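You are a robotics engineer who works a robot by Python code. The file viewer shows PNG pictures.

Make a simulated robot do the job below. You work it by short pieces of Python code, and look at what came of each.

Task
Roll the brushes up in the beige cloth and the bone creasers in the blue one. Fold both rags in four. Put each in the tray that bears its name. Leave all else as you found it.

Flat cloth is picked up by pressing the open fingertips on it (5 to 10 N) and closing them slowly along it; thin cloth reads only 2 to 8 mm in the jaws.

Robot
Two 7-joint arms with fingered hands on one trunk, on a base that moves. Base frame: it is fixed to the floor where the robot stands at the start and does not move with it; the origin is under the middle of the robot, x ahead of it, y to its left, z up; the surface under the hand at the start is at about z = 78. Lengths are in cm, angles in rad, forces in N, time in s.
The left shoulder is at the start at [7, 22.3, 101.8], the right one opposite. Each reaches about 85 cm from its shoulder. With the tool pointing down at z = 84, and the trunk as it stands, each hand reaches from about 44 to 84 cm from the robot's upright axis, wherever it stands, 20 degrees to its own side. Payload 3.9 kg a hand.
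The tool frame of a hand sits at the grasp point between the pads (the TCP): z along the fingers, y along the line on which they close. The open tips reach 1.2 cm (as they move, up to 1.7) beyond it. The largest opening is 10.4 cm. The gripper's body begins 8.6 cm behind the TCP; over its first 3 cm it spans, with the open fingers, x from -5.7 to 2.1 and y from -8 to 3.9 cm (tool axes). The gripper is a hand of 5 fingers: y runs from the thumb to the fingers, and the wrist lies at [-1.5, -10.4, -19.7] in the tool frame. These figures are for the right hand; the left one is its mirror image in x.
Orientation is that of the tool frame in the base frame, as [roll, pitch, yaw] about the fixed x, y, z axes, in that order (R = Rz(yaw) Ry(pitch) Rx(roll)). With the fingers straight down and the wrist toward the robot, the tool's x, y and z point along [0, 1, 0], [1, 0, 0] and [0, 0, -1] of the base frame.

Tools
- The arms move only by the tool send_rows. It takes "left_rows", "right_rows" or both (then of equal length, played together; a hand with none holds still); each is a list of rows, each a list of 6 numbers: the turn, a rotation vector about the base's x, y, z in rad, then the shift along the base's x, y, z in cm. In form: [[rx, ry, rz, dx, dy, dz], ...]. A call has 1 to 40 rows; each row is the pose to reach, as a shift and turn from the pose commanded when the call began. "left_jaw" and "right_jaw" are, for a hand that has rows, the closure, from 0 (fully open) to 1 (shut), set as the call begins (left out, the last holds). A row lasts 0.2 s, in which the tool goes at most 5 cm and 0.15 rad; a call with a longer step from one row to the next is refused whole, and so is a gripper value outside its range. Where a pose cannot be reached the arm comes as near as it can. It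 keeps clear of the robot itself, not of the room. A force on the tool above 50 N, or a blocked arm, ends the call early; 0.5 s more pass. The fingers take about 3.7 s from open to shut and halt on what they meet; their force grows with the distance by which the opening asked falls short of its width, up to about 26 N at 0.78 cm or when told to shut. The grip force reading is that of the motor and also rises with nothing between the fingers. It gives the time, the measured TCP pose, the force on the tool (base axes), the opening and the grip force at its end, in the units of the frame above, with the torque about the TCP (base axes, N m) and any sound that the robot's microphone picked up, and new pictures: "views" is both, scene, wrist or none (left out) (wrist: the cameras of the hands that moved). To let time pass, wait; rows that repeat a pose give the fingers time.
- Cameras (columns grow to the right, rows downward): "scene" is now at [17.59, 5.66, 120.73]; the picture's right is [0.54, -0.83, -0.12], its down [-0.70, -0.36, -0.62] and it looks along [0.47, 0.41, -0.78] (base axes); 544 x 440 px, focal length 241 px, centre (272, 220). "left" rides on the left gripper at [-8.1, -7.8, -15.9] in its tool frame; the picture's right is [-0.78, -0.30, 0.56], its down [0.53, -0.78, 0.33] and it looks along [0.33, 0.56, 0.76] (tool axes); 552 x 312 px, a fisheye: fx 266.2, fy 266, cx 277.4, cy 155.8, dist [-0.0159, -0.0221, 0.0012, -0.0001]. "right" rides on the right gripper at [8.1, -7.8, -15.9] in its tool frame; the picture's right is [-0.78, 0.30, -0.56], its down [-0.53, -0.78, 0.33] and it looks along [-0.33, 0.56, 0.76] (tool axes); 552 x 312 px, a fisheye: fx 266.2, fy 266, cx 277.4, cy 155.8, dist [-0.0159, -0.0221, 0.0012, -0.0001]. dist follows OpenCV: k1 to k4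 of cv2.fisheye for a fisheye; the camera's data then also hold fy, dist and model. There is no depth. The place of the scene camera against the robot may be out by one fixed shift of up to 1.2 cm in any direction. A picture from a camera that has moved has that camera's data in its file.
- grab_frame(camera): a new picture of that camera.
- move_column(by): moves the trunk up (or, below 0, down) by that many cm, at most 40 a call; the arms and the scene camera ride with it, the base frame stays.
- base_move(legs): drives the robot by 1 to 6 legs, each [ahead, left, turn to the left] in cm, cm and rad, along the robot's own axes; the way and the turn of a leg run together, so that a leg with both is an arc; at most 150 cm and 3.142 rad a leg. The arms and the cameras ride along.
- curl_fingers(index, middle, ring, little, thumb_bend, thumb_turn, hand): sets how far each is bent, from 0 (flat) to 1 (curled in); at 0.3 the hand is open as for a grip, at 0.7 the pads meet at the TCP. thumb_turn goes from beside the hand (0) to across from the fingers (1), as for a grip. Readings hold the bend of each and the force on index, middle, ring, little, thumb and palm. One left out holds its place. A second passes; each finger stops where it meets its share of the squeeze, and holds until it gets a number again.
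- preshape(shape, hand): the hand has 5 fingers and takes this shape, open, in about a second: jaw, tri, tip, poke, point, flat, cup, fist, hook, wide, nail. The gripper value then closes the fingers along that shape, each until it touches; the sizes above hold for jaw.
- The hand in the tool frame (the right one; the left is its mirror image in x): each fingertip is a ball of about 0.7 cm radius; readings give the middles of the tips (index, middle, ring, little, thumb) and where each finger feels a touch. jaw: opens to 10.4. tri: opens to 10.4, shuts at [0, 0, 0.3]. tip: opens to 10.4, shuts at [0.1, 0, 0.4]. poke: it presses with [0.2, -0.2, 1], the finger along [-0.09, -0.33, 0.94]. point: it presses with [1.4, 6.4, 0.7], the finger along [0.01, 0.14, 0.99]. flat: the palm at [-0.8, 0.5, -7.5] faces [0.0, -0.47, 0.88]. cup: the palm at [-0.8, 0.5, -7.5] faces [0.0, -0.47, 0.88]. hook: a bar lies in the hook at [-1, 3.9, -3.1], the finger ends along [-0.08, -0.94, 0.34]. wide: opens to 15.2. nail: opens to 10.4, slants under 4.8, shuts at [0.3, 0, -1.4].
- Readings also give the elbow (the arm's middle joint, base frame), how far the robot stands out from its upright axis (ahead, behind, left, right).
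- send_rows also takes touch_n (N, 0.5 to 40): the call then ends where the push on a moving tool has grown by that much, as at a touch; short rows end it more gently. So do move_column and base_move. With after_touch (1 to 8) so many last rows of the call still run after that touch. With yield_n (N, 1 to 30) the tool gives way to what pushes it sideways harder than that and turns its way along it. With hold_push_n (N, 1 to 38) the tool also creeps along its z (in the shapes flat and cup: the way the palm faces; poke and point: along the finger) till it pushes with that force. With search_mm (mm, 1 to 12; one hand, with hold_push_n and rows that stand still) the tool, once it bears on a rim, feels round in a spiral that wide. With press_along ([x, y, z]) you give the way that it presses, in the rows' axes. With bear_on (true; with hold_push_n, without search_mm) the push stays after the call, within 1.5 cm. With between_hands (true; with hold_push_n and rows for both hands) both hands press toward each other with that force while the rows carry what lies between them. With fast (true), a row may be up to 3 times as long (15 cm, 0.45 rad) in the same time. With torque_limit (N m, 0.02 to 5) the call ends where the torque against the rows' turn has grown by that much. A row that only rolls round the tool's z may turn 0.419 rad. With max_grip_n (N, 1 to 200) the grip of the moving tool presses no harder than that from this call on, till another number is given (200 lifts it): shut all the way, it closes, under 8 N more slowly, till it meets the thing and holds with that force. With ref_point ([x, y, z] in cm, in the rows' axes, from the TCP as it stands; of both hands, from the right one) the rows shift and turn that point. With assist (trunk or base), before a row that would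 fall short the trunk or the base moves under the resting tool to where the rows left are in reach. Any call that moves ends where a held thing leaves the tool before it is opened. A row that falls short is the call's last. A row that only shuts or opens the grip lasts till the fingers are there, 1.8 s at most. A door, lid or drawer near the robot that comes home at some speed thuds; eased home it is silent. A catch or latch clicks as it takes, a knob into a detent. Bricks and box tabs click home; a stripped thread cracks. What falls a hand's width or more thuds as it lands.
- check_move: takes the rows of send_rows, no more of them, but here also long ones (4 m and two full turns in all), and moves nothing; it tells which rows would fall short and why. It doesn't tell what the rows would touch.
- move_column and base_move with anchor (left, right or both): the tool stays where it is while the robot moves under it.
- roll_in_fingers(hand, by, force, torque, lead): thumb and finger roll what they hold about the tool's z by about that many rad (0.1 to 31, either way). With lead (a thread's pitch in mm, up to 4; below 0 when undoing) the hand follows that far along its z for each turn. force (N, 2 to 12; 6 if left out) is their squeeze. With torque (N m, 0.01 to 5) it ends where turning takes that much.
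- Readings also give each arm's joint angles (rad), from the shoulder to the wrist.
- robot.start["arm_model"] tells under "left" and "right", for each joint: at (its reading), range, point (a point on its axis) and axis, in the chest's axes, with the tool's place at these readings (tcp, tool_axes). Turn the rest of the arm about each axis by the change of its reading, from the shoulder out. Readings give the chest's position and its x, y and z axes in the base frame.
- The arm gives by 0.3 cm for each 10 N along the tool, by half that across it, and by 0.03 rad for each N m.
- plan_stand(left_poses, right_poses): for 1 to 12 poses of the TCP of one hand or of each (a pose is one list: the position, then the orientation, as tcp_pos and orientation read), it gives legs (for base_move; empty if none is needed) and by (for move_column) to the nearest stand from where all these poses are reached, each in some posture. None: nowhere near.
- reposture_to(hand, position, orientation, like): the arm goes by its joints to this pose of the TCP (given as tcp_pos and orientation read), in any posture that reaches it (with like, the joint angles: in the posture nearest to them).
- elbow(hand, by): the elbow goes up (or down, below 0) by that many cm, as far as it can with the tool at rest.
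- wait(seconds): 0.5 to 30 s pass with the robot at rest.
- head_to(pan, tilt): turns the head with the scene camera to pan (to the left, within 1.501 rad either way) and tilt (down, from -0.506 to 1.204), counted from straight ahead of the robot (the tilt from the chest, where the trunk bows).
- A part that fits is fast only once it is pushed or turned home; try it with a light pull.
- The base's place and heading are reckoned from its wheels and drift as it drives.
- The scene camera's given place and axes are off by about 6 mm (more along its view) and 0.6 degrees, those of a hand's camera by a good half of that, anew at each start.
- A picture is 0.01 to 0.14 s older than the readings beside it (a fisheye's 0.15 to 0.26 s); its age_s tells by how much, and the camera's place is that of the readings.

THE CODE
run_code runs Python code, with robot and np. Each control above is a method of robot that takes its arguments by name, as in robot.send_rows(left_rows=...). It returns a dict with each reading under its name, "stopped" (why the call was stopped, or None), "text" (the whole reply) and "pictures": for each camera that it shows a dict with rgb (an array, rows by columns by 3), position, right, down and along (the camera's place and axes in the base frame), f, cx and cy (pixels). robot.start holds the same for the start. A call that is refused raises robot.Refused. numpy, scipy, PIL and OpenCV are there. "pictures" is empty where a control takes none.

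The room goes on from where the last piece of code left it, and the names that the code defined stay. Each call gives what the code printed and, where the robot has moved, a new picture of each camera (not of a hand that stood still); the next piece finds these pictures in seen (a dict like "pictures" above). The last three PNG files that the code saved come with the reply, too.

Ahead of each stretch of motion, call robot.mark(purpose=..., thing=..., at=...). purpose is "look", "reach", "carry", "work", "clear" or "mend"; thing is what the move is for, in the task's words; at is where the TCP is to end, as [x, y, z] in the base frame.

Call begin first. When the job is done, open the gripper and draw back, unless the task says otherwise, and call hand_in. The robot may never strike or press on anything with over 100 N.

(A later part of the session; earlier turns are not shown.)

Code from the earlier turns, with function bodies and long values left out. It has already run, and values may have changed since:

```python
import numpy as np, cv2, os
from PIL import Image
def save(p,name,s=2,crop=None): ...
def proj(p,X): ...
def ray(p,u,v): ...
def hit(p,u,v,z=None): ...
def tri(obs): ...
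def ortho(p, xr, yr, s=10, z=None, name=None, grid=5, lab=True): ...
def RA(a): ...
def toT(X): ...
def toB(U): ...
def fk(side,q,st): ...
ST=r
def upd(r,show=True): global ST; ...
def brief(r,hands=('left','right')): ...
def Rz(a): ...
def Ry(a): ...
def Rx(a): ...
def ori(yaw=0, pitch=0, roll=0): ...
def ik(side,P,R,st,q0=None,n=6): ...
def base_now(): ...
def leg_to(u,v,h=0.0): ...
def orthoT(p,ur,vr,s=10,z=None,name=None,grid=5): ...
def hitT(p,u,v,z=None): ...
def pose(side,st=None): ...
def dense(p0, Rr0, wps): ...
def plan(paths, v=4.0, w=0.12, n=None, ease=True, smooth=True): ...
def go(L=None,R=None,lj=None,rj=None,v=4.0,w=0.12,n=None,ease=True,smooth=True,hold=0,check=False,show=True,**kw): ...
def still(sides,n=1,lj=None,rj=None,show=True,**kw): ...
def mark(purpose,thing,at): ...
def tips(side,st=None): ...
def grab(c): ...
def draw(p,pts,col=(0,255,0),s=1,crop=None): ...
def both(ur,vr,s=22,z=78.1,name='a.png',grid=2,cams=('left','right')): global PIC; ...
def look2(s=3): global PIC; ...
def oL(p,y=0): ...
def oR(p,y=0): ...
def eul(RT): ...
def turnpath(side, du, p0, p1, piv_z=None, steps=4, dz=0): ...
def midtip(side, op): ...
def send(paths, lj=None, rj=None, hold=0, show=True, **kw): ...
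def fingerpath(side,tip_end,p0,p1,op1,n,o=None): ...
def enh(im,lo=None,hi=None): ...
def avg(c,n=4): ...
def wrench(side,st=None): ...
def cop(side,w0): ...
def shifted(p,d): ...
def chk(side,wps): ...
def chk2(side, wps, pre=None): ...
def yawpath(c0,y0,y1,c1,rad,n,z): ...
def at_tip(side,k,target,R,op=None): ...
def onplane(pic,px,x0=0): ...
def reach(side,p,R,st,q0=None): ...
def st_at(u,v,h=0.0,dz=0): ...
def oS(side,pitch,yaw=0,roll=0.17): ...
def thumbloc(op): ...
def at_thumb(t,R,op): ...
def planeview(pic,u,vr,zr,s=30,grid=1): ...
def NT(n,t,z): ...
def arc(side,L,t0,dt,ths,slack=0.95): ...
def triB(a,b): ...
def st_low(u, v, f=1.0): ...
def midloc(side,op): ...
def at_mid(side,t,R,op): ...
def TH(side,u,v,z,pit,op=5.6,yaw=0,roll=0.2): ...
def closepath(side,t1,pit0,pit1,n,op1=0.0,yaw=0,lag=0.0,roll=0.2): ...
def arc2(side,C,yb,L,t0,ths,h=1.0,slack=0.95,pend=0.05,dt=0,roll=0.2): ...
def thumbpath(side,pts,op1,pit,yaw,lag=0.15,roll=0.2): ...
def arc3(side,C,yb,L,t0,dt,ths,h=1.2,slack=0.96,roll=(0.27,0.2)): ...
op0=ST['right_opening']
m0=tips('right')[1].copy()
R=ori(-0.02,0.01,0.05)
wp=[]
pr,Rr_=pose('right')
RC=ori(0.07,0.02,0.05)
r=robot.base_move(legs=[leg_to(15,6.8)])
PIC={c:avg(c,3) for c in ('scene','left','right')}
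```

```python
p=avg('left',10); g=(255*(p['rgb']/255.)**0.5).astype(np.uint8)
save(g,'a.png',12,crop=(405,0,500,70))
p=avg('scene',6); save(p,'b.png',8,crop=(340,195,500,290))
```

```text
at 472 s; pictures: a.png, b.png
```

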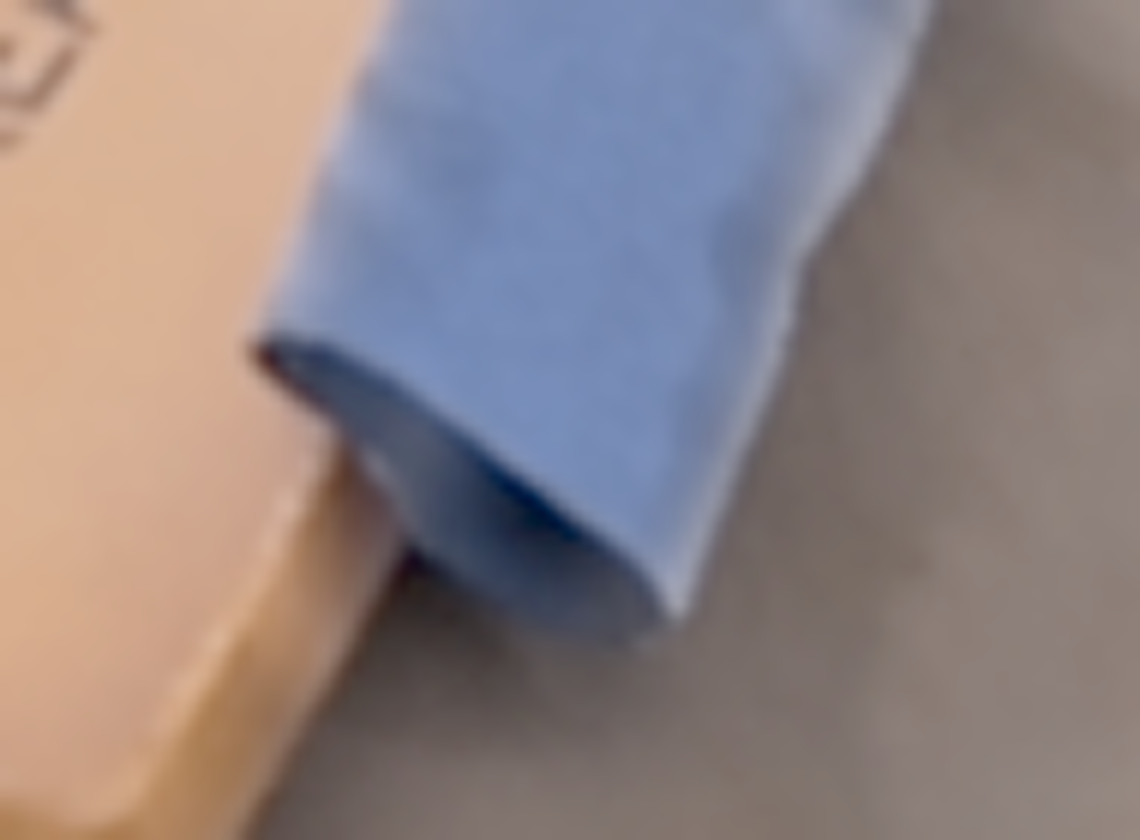

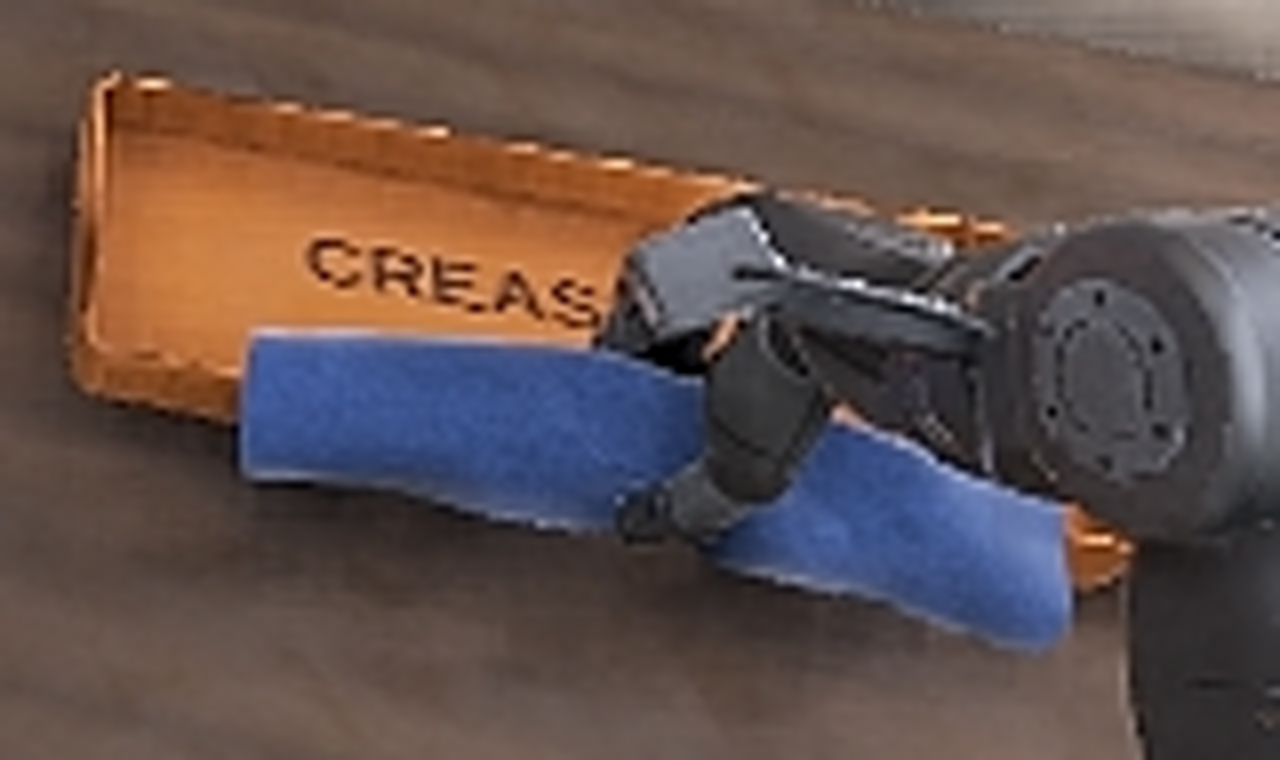

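```python
RC=ori(0.06,0.01,0.05)
mark('carry','roll of bone creasers',(76.6,-17.6,79.7))
go(R=[(np.array([70.0,-17.6,84.4]),RC),(np.array([73.2,-17.6,82.9]),RC),(np.array([74.9,-17.6,81.1]),RC),(np.array([76.2,-17.6,80.2]),RC)],v=[1.6,1.4,1.0,0.8])
go(R=[(np.array([76.7,-17.6,79.5]),RC)],v=0.3,touch_n=2.5,ease=False)
print(tips('right').round(2))
PIC={c:avg(c,2) for c in ('scene','right')}
save(PIC['right'],'a.png',3); save(PIC['scene'],'b.png',8,crop=(340,185,500,280))
```

```text
t 475.2 stopped: None
  right T [ 76.15 -17.55  80.28] F [ 0.3 -0.5  0.4] open 3.0 gf 11.9 ff [0.1, 0.0, 0.0, 0.0, 12.1, 0.0] q [ 0.66  0.32 -0.3   1.27  0.41 -1.18  0.14] elb [ 36. -25.  95.]
t 476.6 stopped: stopped in row 4 (right hand): the force on the tool changed by as much as was asked; the commanded pose now lies on the row's line, as far along as the tool got
  right T [ 76.47 -17.57  80.17] F [ 0.4 -0.8  4. ] open 2.31 gf 12.2 ff [0.0, 0.1, 0.1, 0.0, 7.7, 0.1] q [ 0.67  0.32 -0.3   1.25  0.41 -1.17  0.13] elb [ 37. -25.  95.]
[[ 78.28 -16.85  79.78]
 [ 78.32 -18.48  79.67]
 [ 78.35 -20.1   80.07]
 [ 78.31 -21.87  81.11]
 [ 74.76 -17.67  80.01]]
at 477 s; pictures: scene, right, a.png, b.png
```

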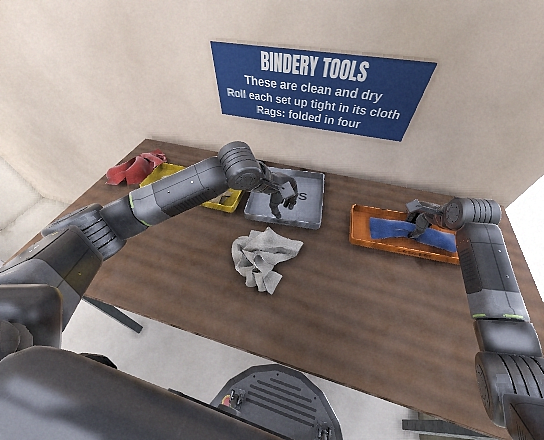

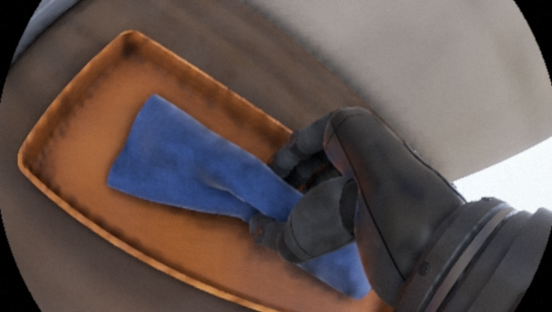

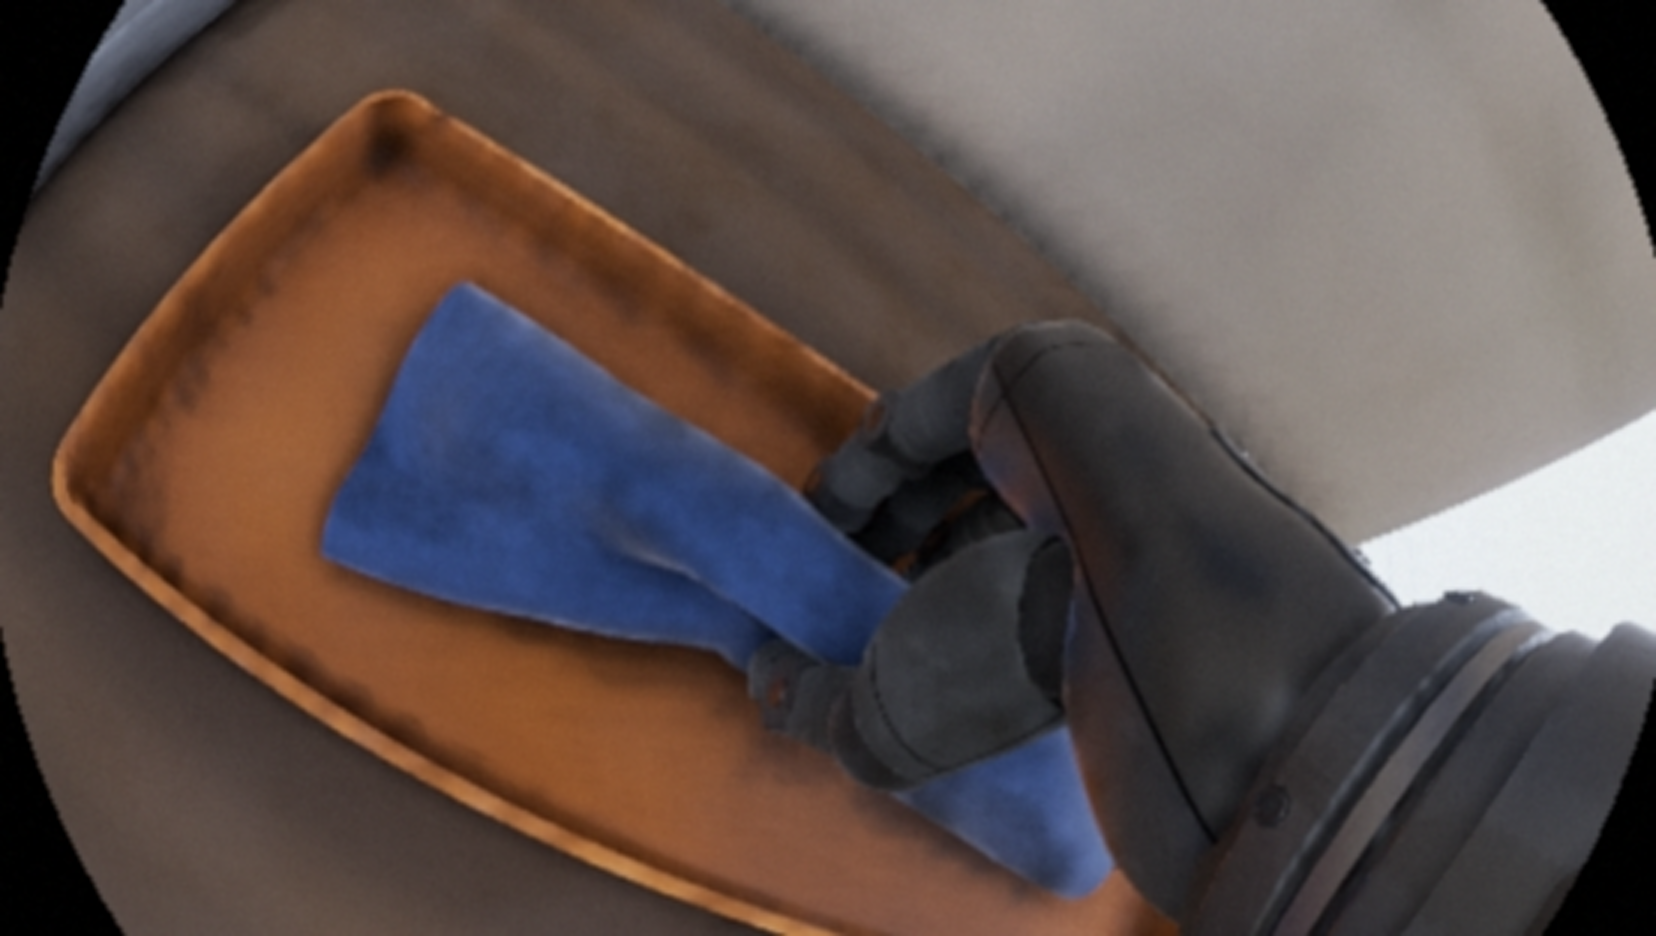

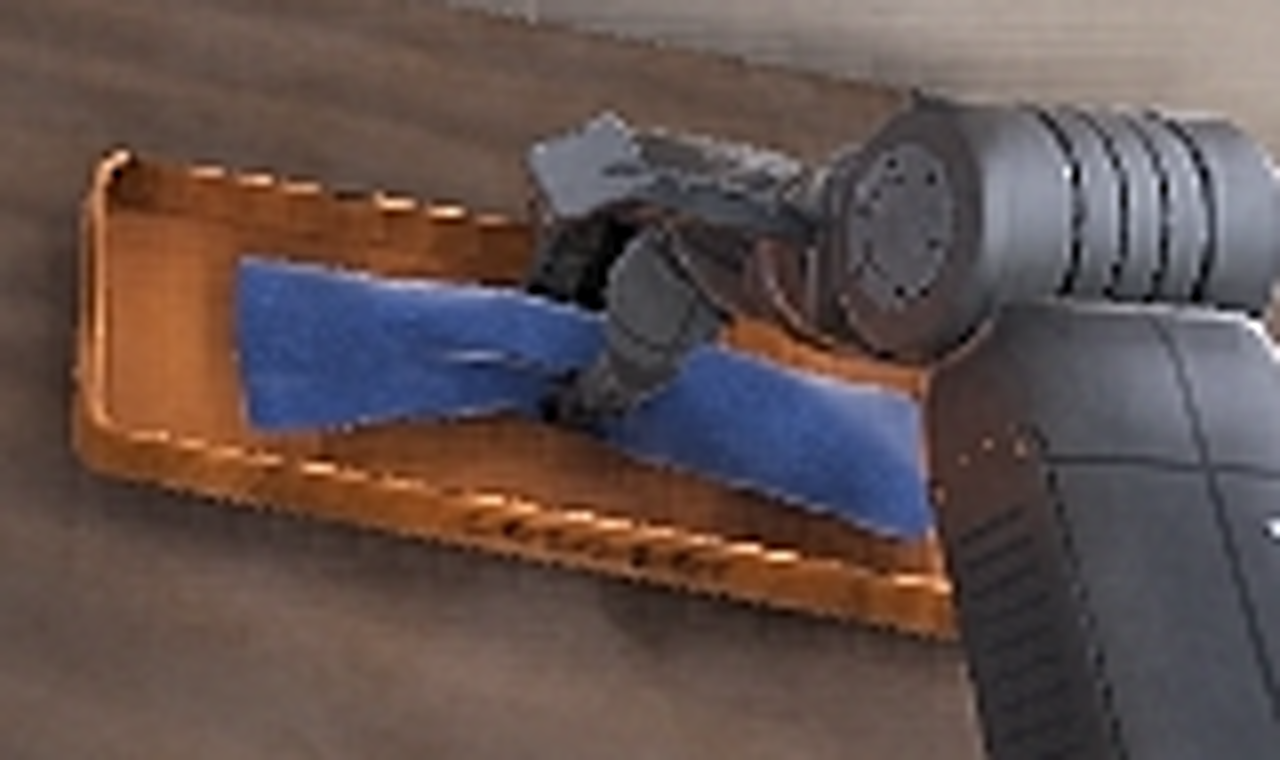

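```python
op0=ST['right_opening']; pr,Rr_=pose('right'); wp=[]
mark('clear','roll of bone creasers',(70,-12,89))
for k in range(1,7):
    op=min(5.0,op0+2.8*max(0,0.2*k-0.15)); wp.append((pr+[-0.3*(op-op0),0,0.05*k],Rr_))
p=wp[-1][0]
wp+=[(p+[0,0,1.0],Rr_),(p+[0,0,2.8],Rr_),(p+[-0.6,0.3,5],Rr_),(p+[-2,1,7.0],Rr_),(p+[-3.5,2,8.0],Rr_)]
send({'right':wp},rj=0.52)
PIC={c:avg(c,4) for c in ('scene','left','right')}
save(PIC['right'],'a.png',3); save(PIC['scene'],'b.png',8,crop=(340,185,500,280))
Image.fromarray(orthoT(shifted(PIC['right'],[-0.35,0.5,0]),(64,88),(-38,2),30,z=79.8,grid=2)).save('c.png')
```

```text
t 480.8 stopped: None
  right T [ 72.02 -15.64  88.22] F [ 0.8 -0.7  0. ] open 5.05 gf 0.1 ff [0.1, 0.0, 0.0, 0.1, 0.0, 0.0] q [ 0.64  0.36 -0.28  1.61  0.42 -1.46  0.25] elb [ 36. -26.  94.]
at 481 s; pictures: scene, right, a.png, b.png, c.png
```

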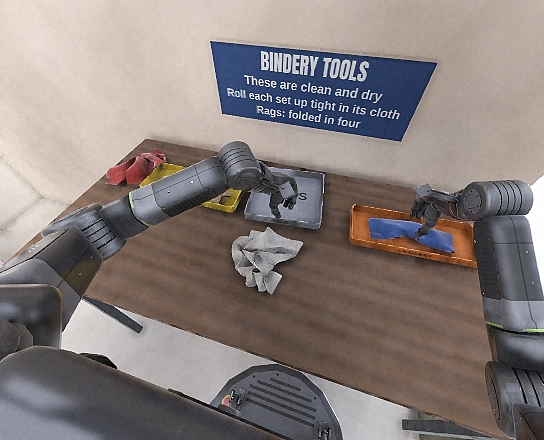

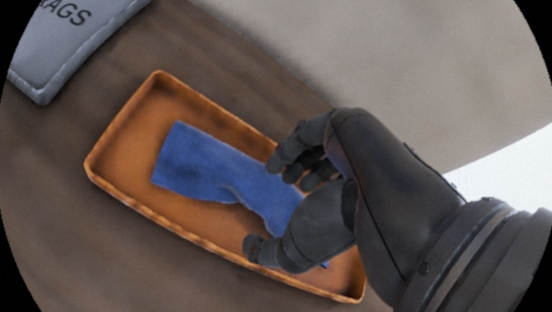

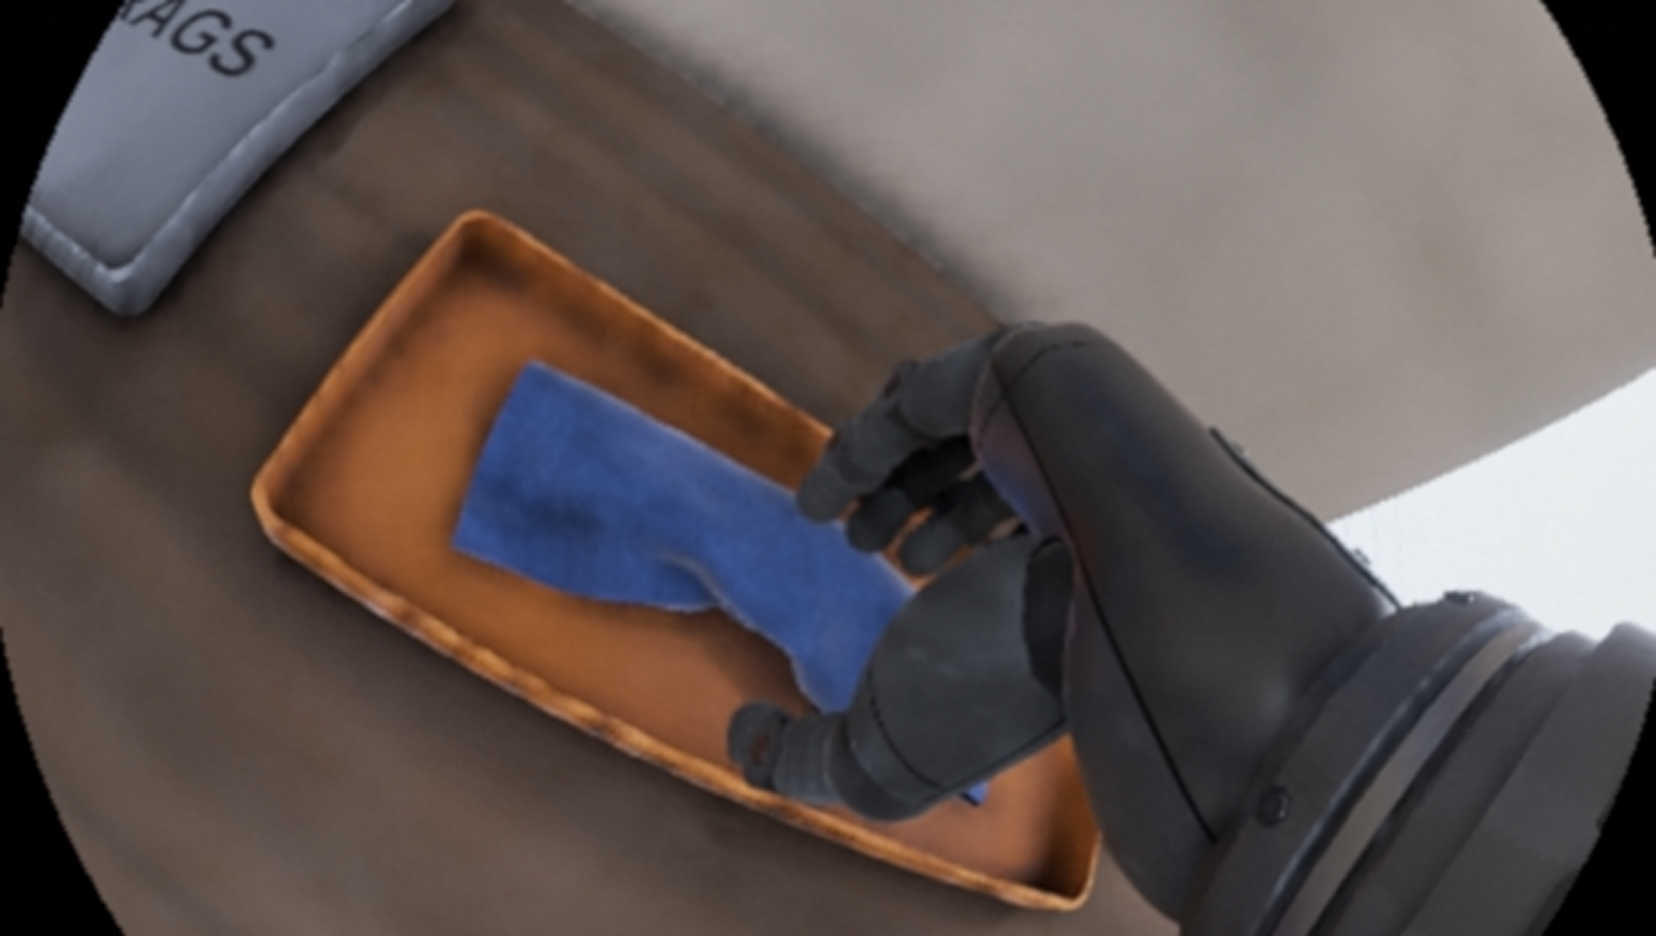

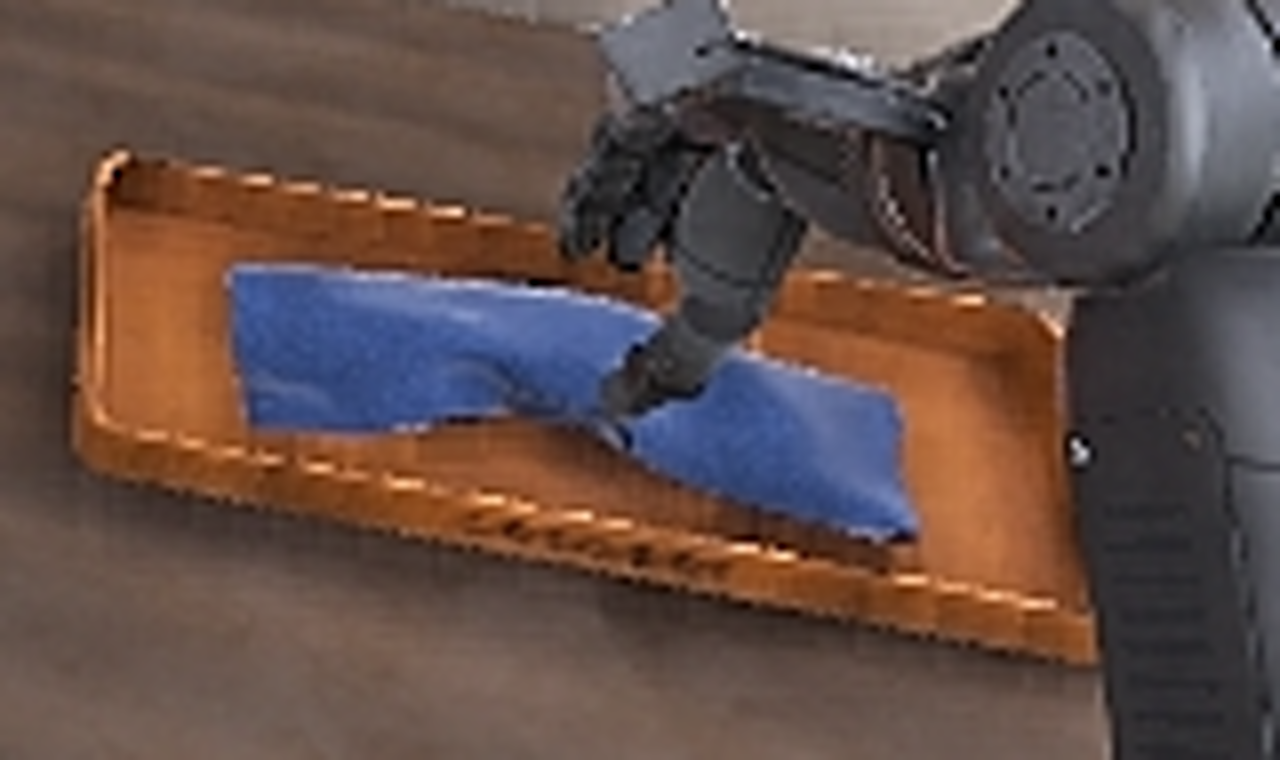

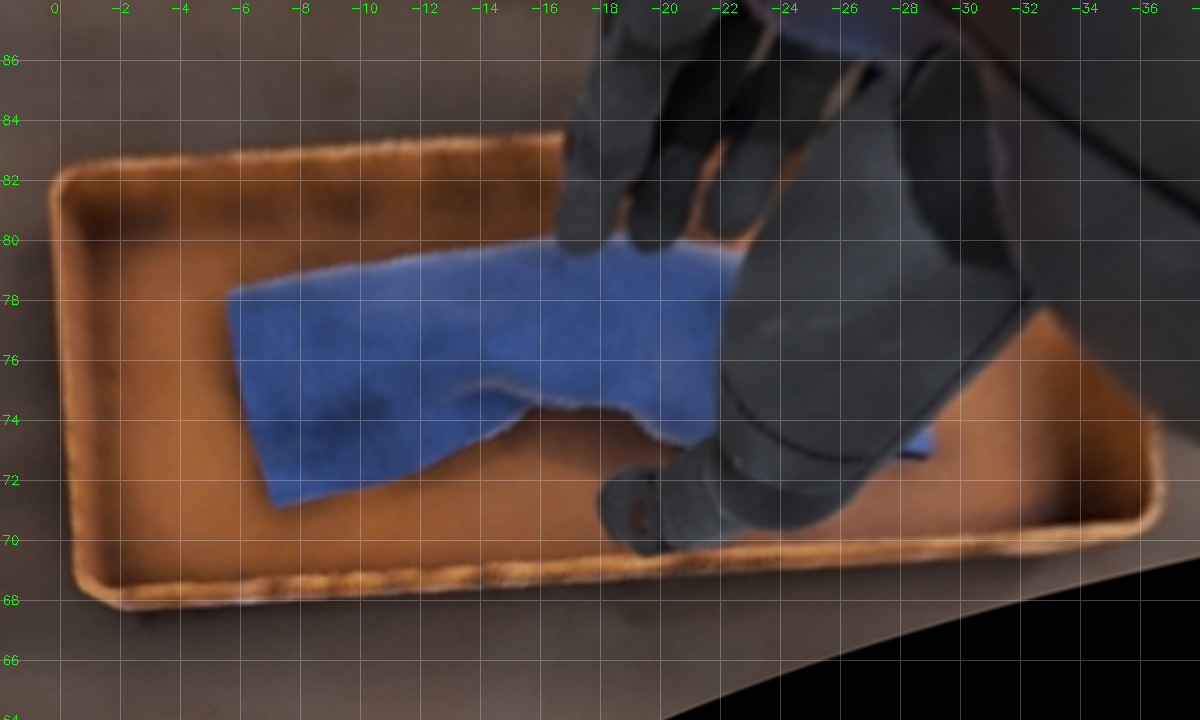

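```python
PIC={c:avg(c,6) for c in ('scene','left','right')}
def enh(im,lo=40,hi=220): return np.clip((im.astype(float)-lo)*255/(hi-lo),0,255).astype(np.uint8)
save(enh(PIC['scene']['rgb']),'a.png',12,crop=(220,215,315,305))
save(enh(PIC['left']['rgb'],20,190),'b.png',6,crop=(265,170,500,312))
Image.fromarray(np.hstack([orthoT(shifted(PIC[c],d),(42,72),(6,34),28,z=79,grid=2) for c,d in (('scene',[0.7,1.5,0]),('left',[0.35,-0.5,0]))])).save('c.png')
```

```text
at 481 s; pictures: a.png, b.png, c.png
```

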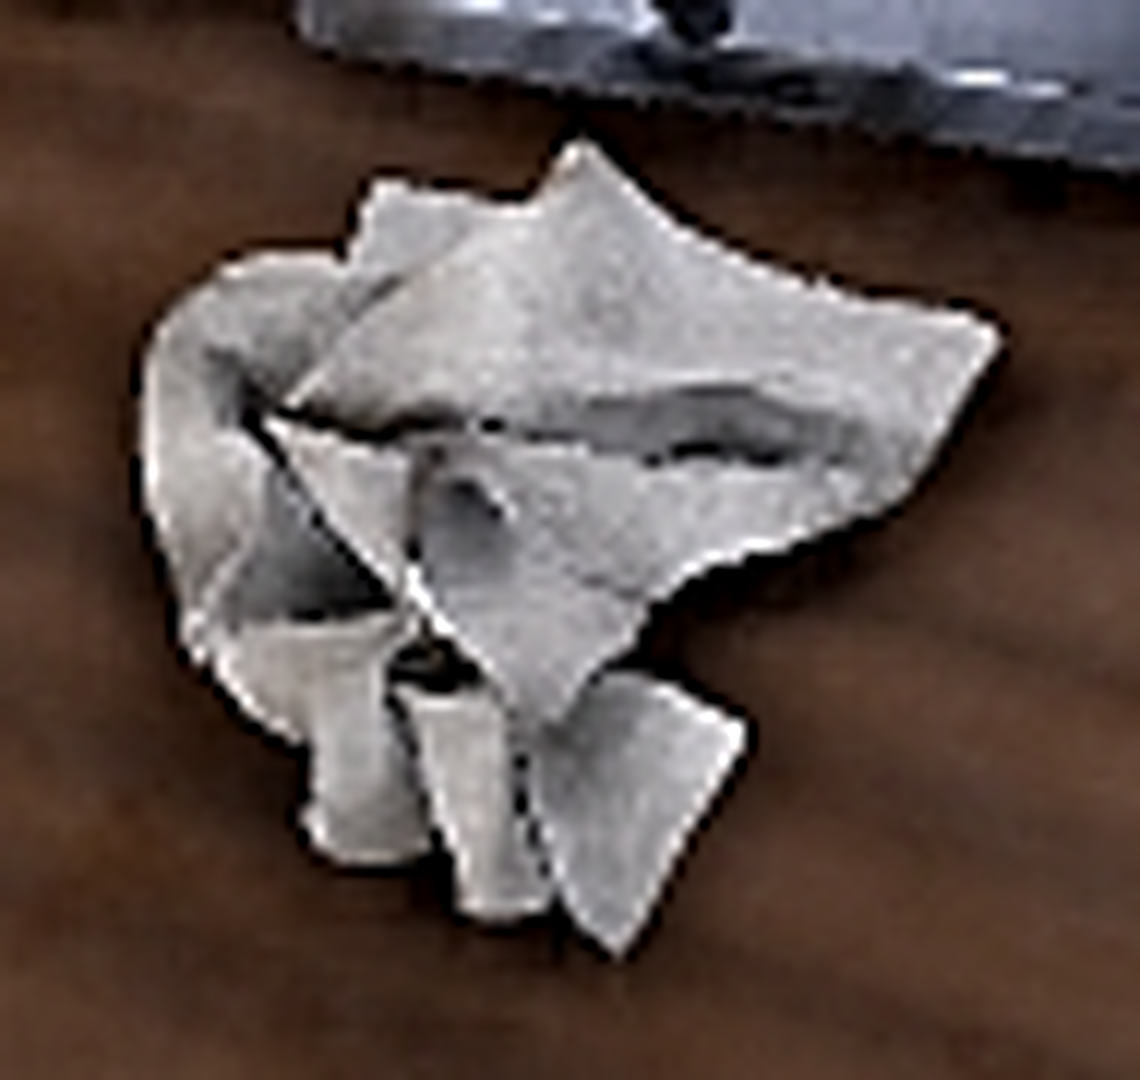

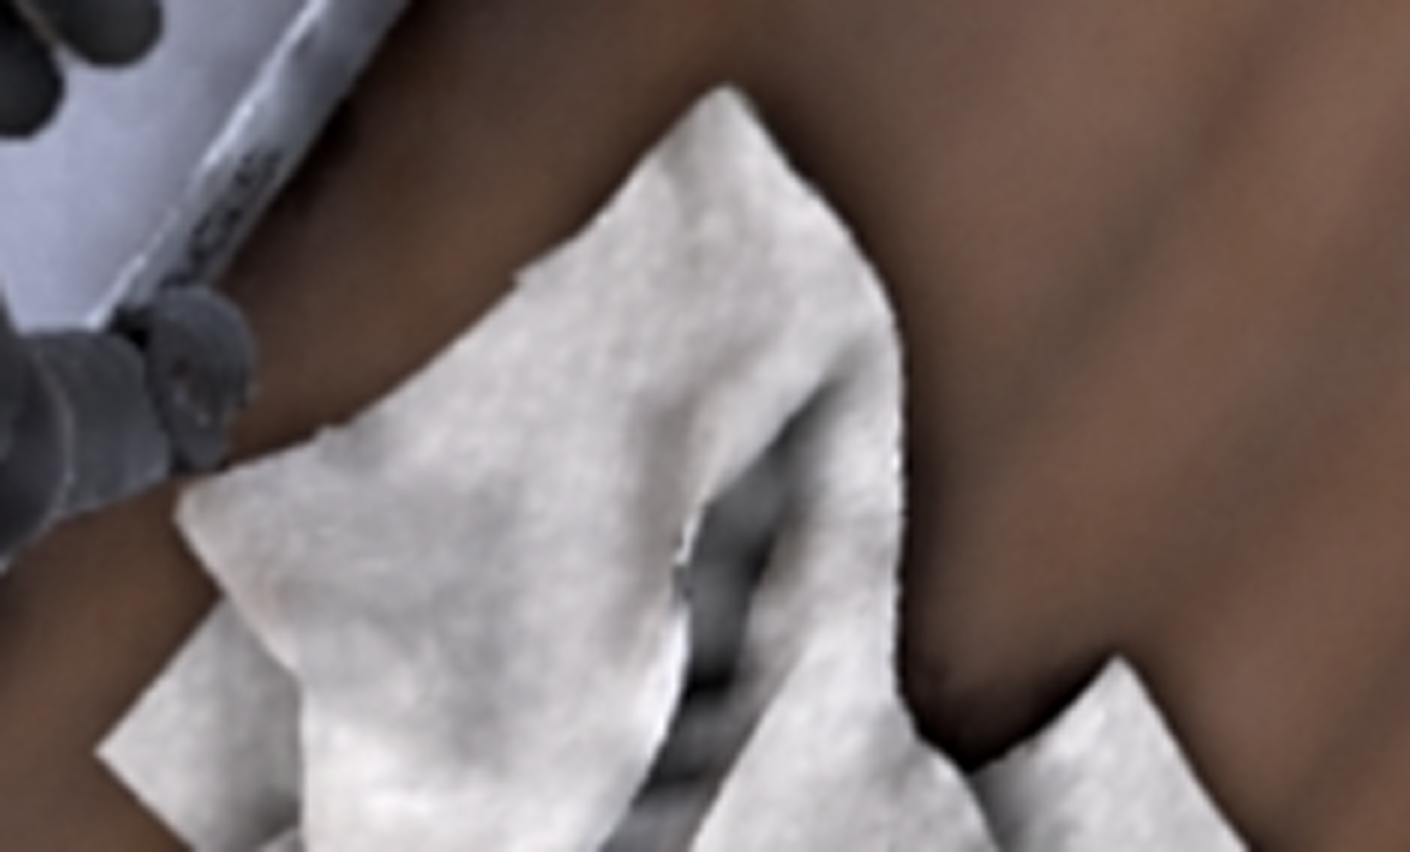

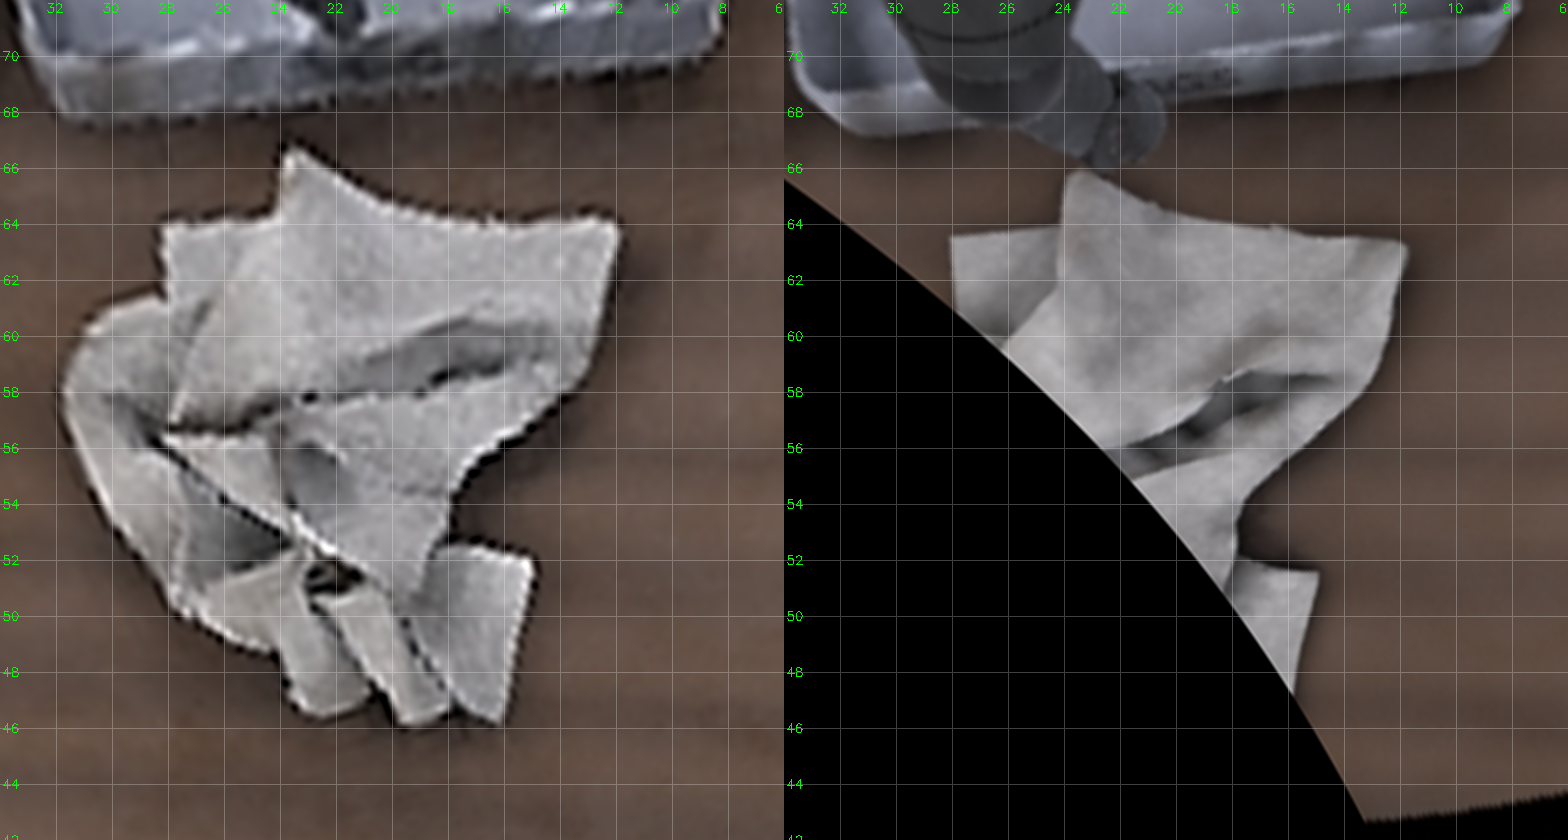

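```python
mark('reach','grey rag',(57,24,88))
r=robot.base_move(legs=[leg_to(0,20)]); upd(r,False); print(base_now())
r=go(L=[(np.array([55.0,31,89.5]),ori(-0.15,0.05,-0.05))],R=[(np.array([53.0,8,89.0]),ori(0.1,0.05,0.05))],v=3,lj=0.55,rj=0.55)
PIC={c:avg(c,6) for c in ('scene','left','right')}
OFF={'scene':[0.7,1.5,0],'left':[0.35,-0.5,0],'right':[-0.35,0.5,0]}
Q={c:shifted(PIC[c],OFF[c]) for c in PIC}
save(enh(PIC['left']['rgb'],15,190),'a.png',3); save(enh(PIC['right']['rgb'],15,190),'b.png',3)
Image.fromarray(np.hstack([orthoT(Q[c],(42,72),(8,34),24,z=79,grid=2) for c in ('left','scene','right')])).save('c.png')
```

```text
(array([ 0.58832786, 19.92260953]), -0.0040000000000000036)
t 484.4 stopped: None
  left T [54.97 31.05 89.47] F [-0.  -0.1  0.2] open 4.55 gf 0.1 ff [0.0, 0.0, 0.0, 0.0, 0.0, 0.1] q [ 0.97  0.53 -0.96  1.68  0.67 -1.38  0.77] elb [ 27.  57. 102.]
  right T [52.91  8.05 89.02] F [ 0.6 -1.   0.4] open 4.62 gf 0.0 ff [0.1, 0.1, 0.0, 0.0, 0.2, 0.0] q [ 0.63  0.21 -0.44  1.76  0.28 -1.64  0.41] elb [22. -8. 93.]
at 484 s; pictures: scene, right, left, a.png, b.png, c.png
```

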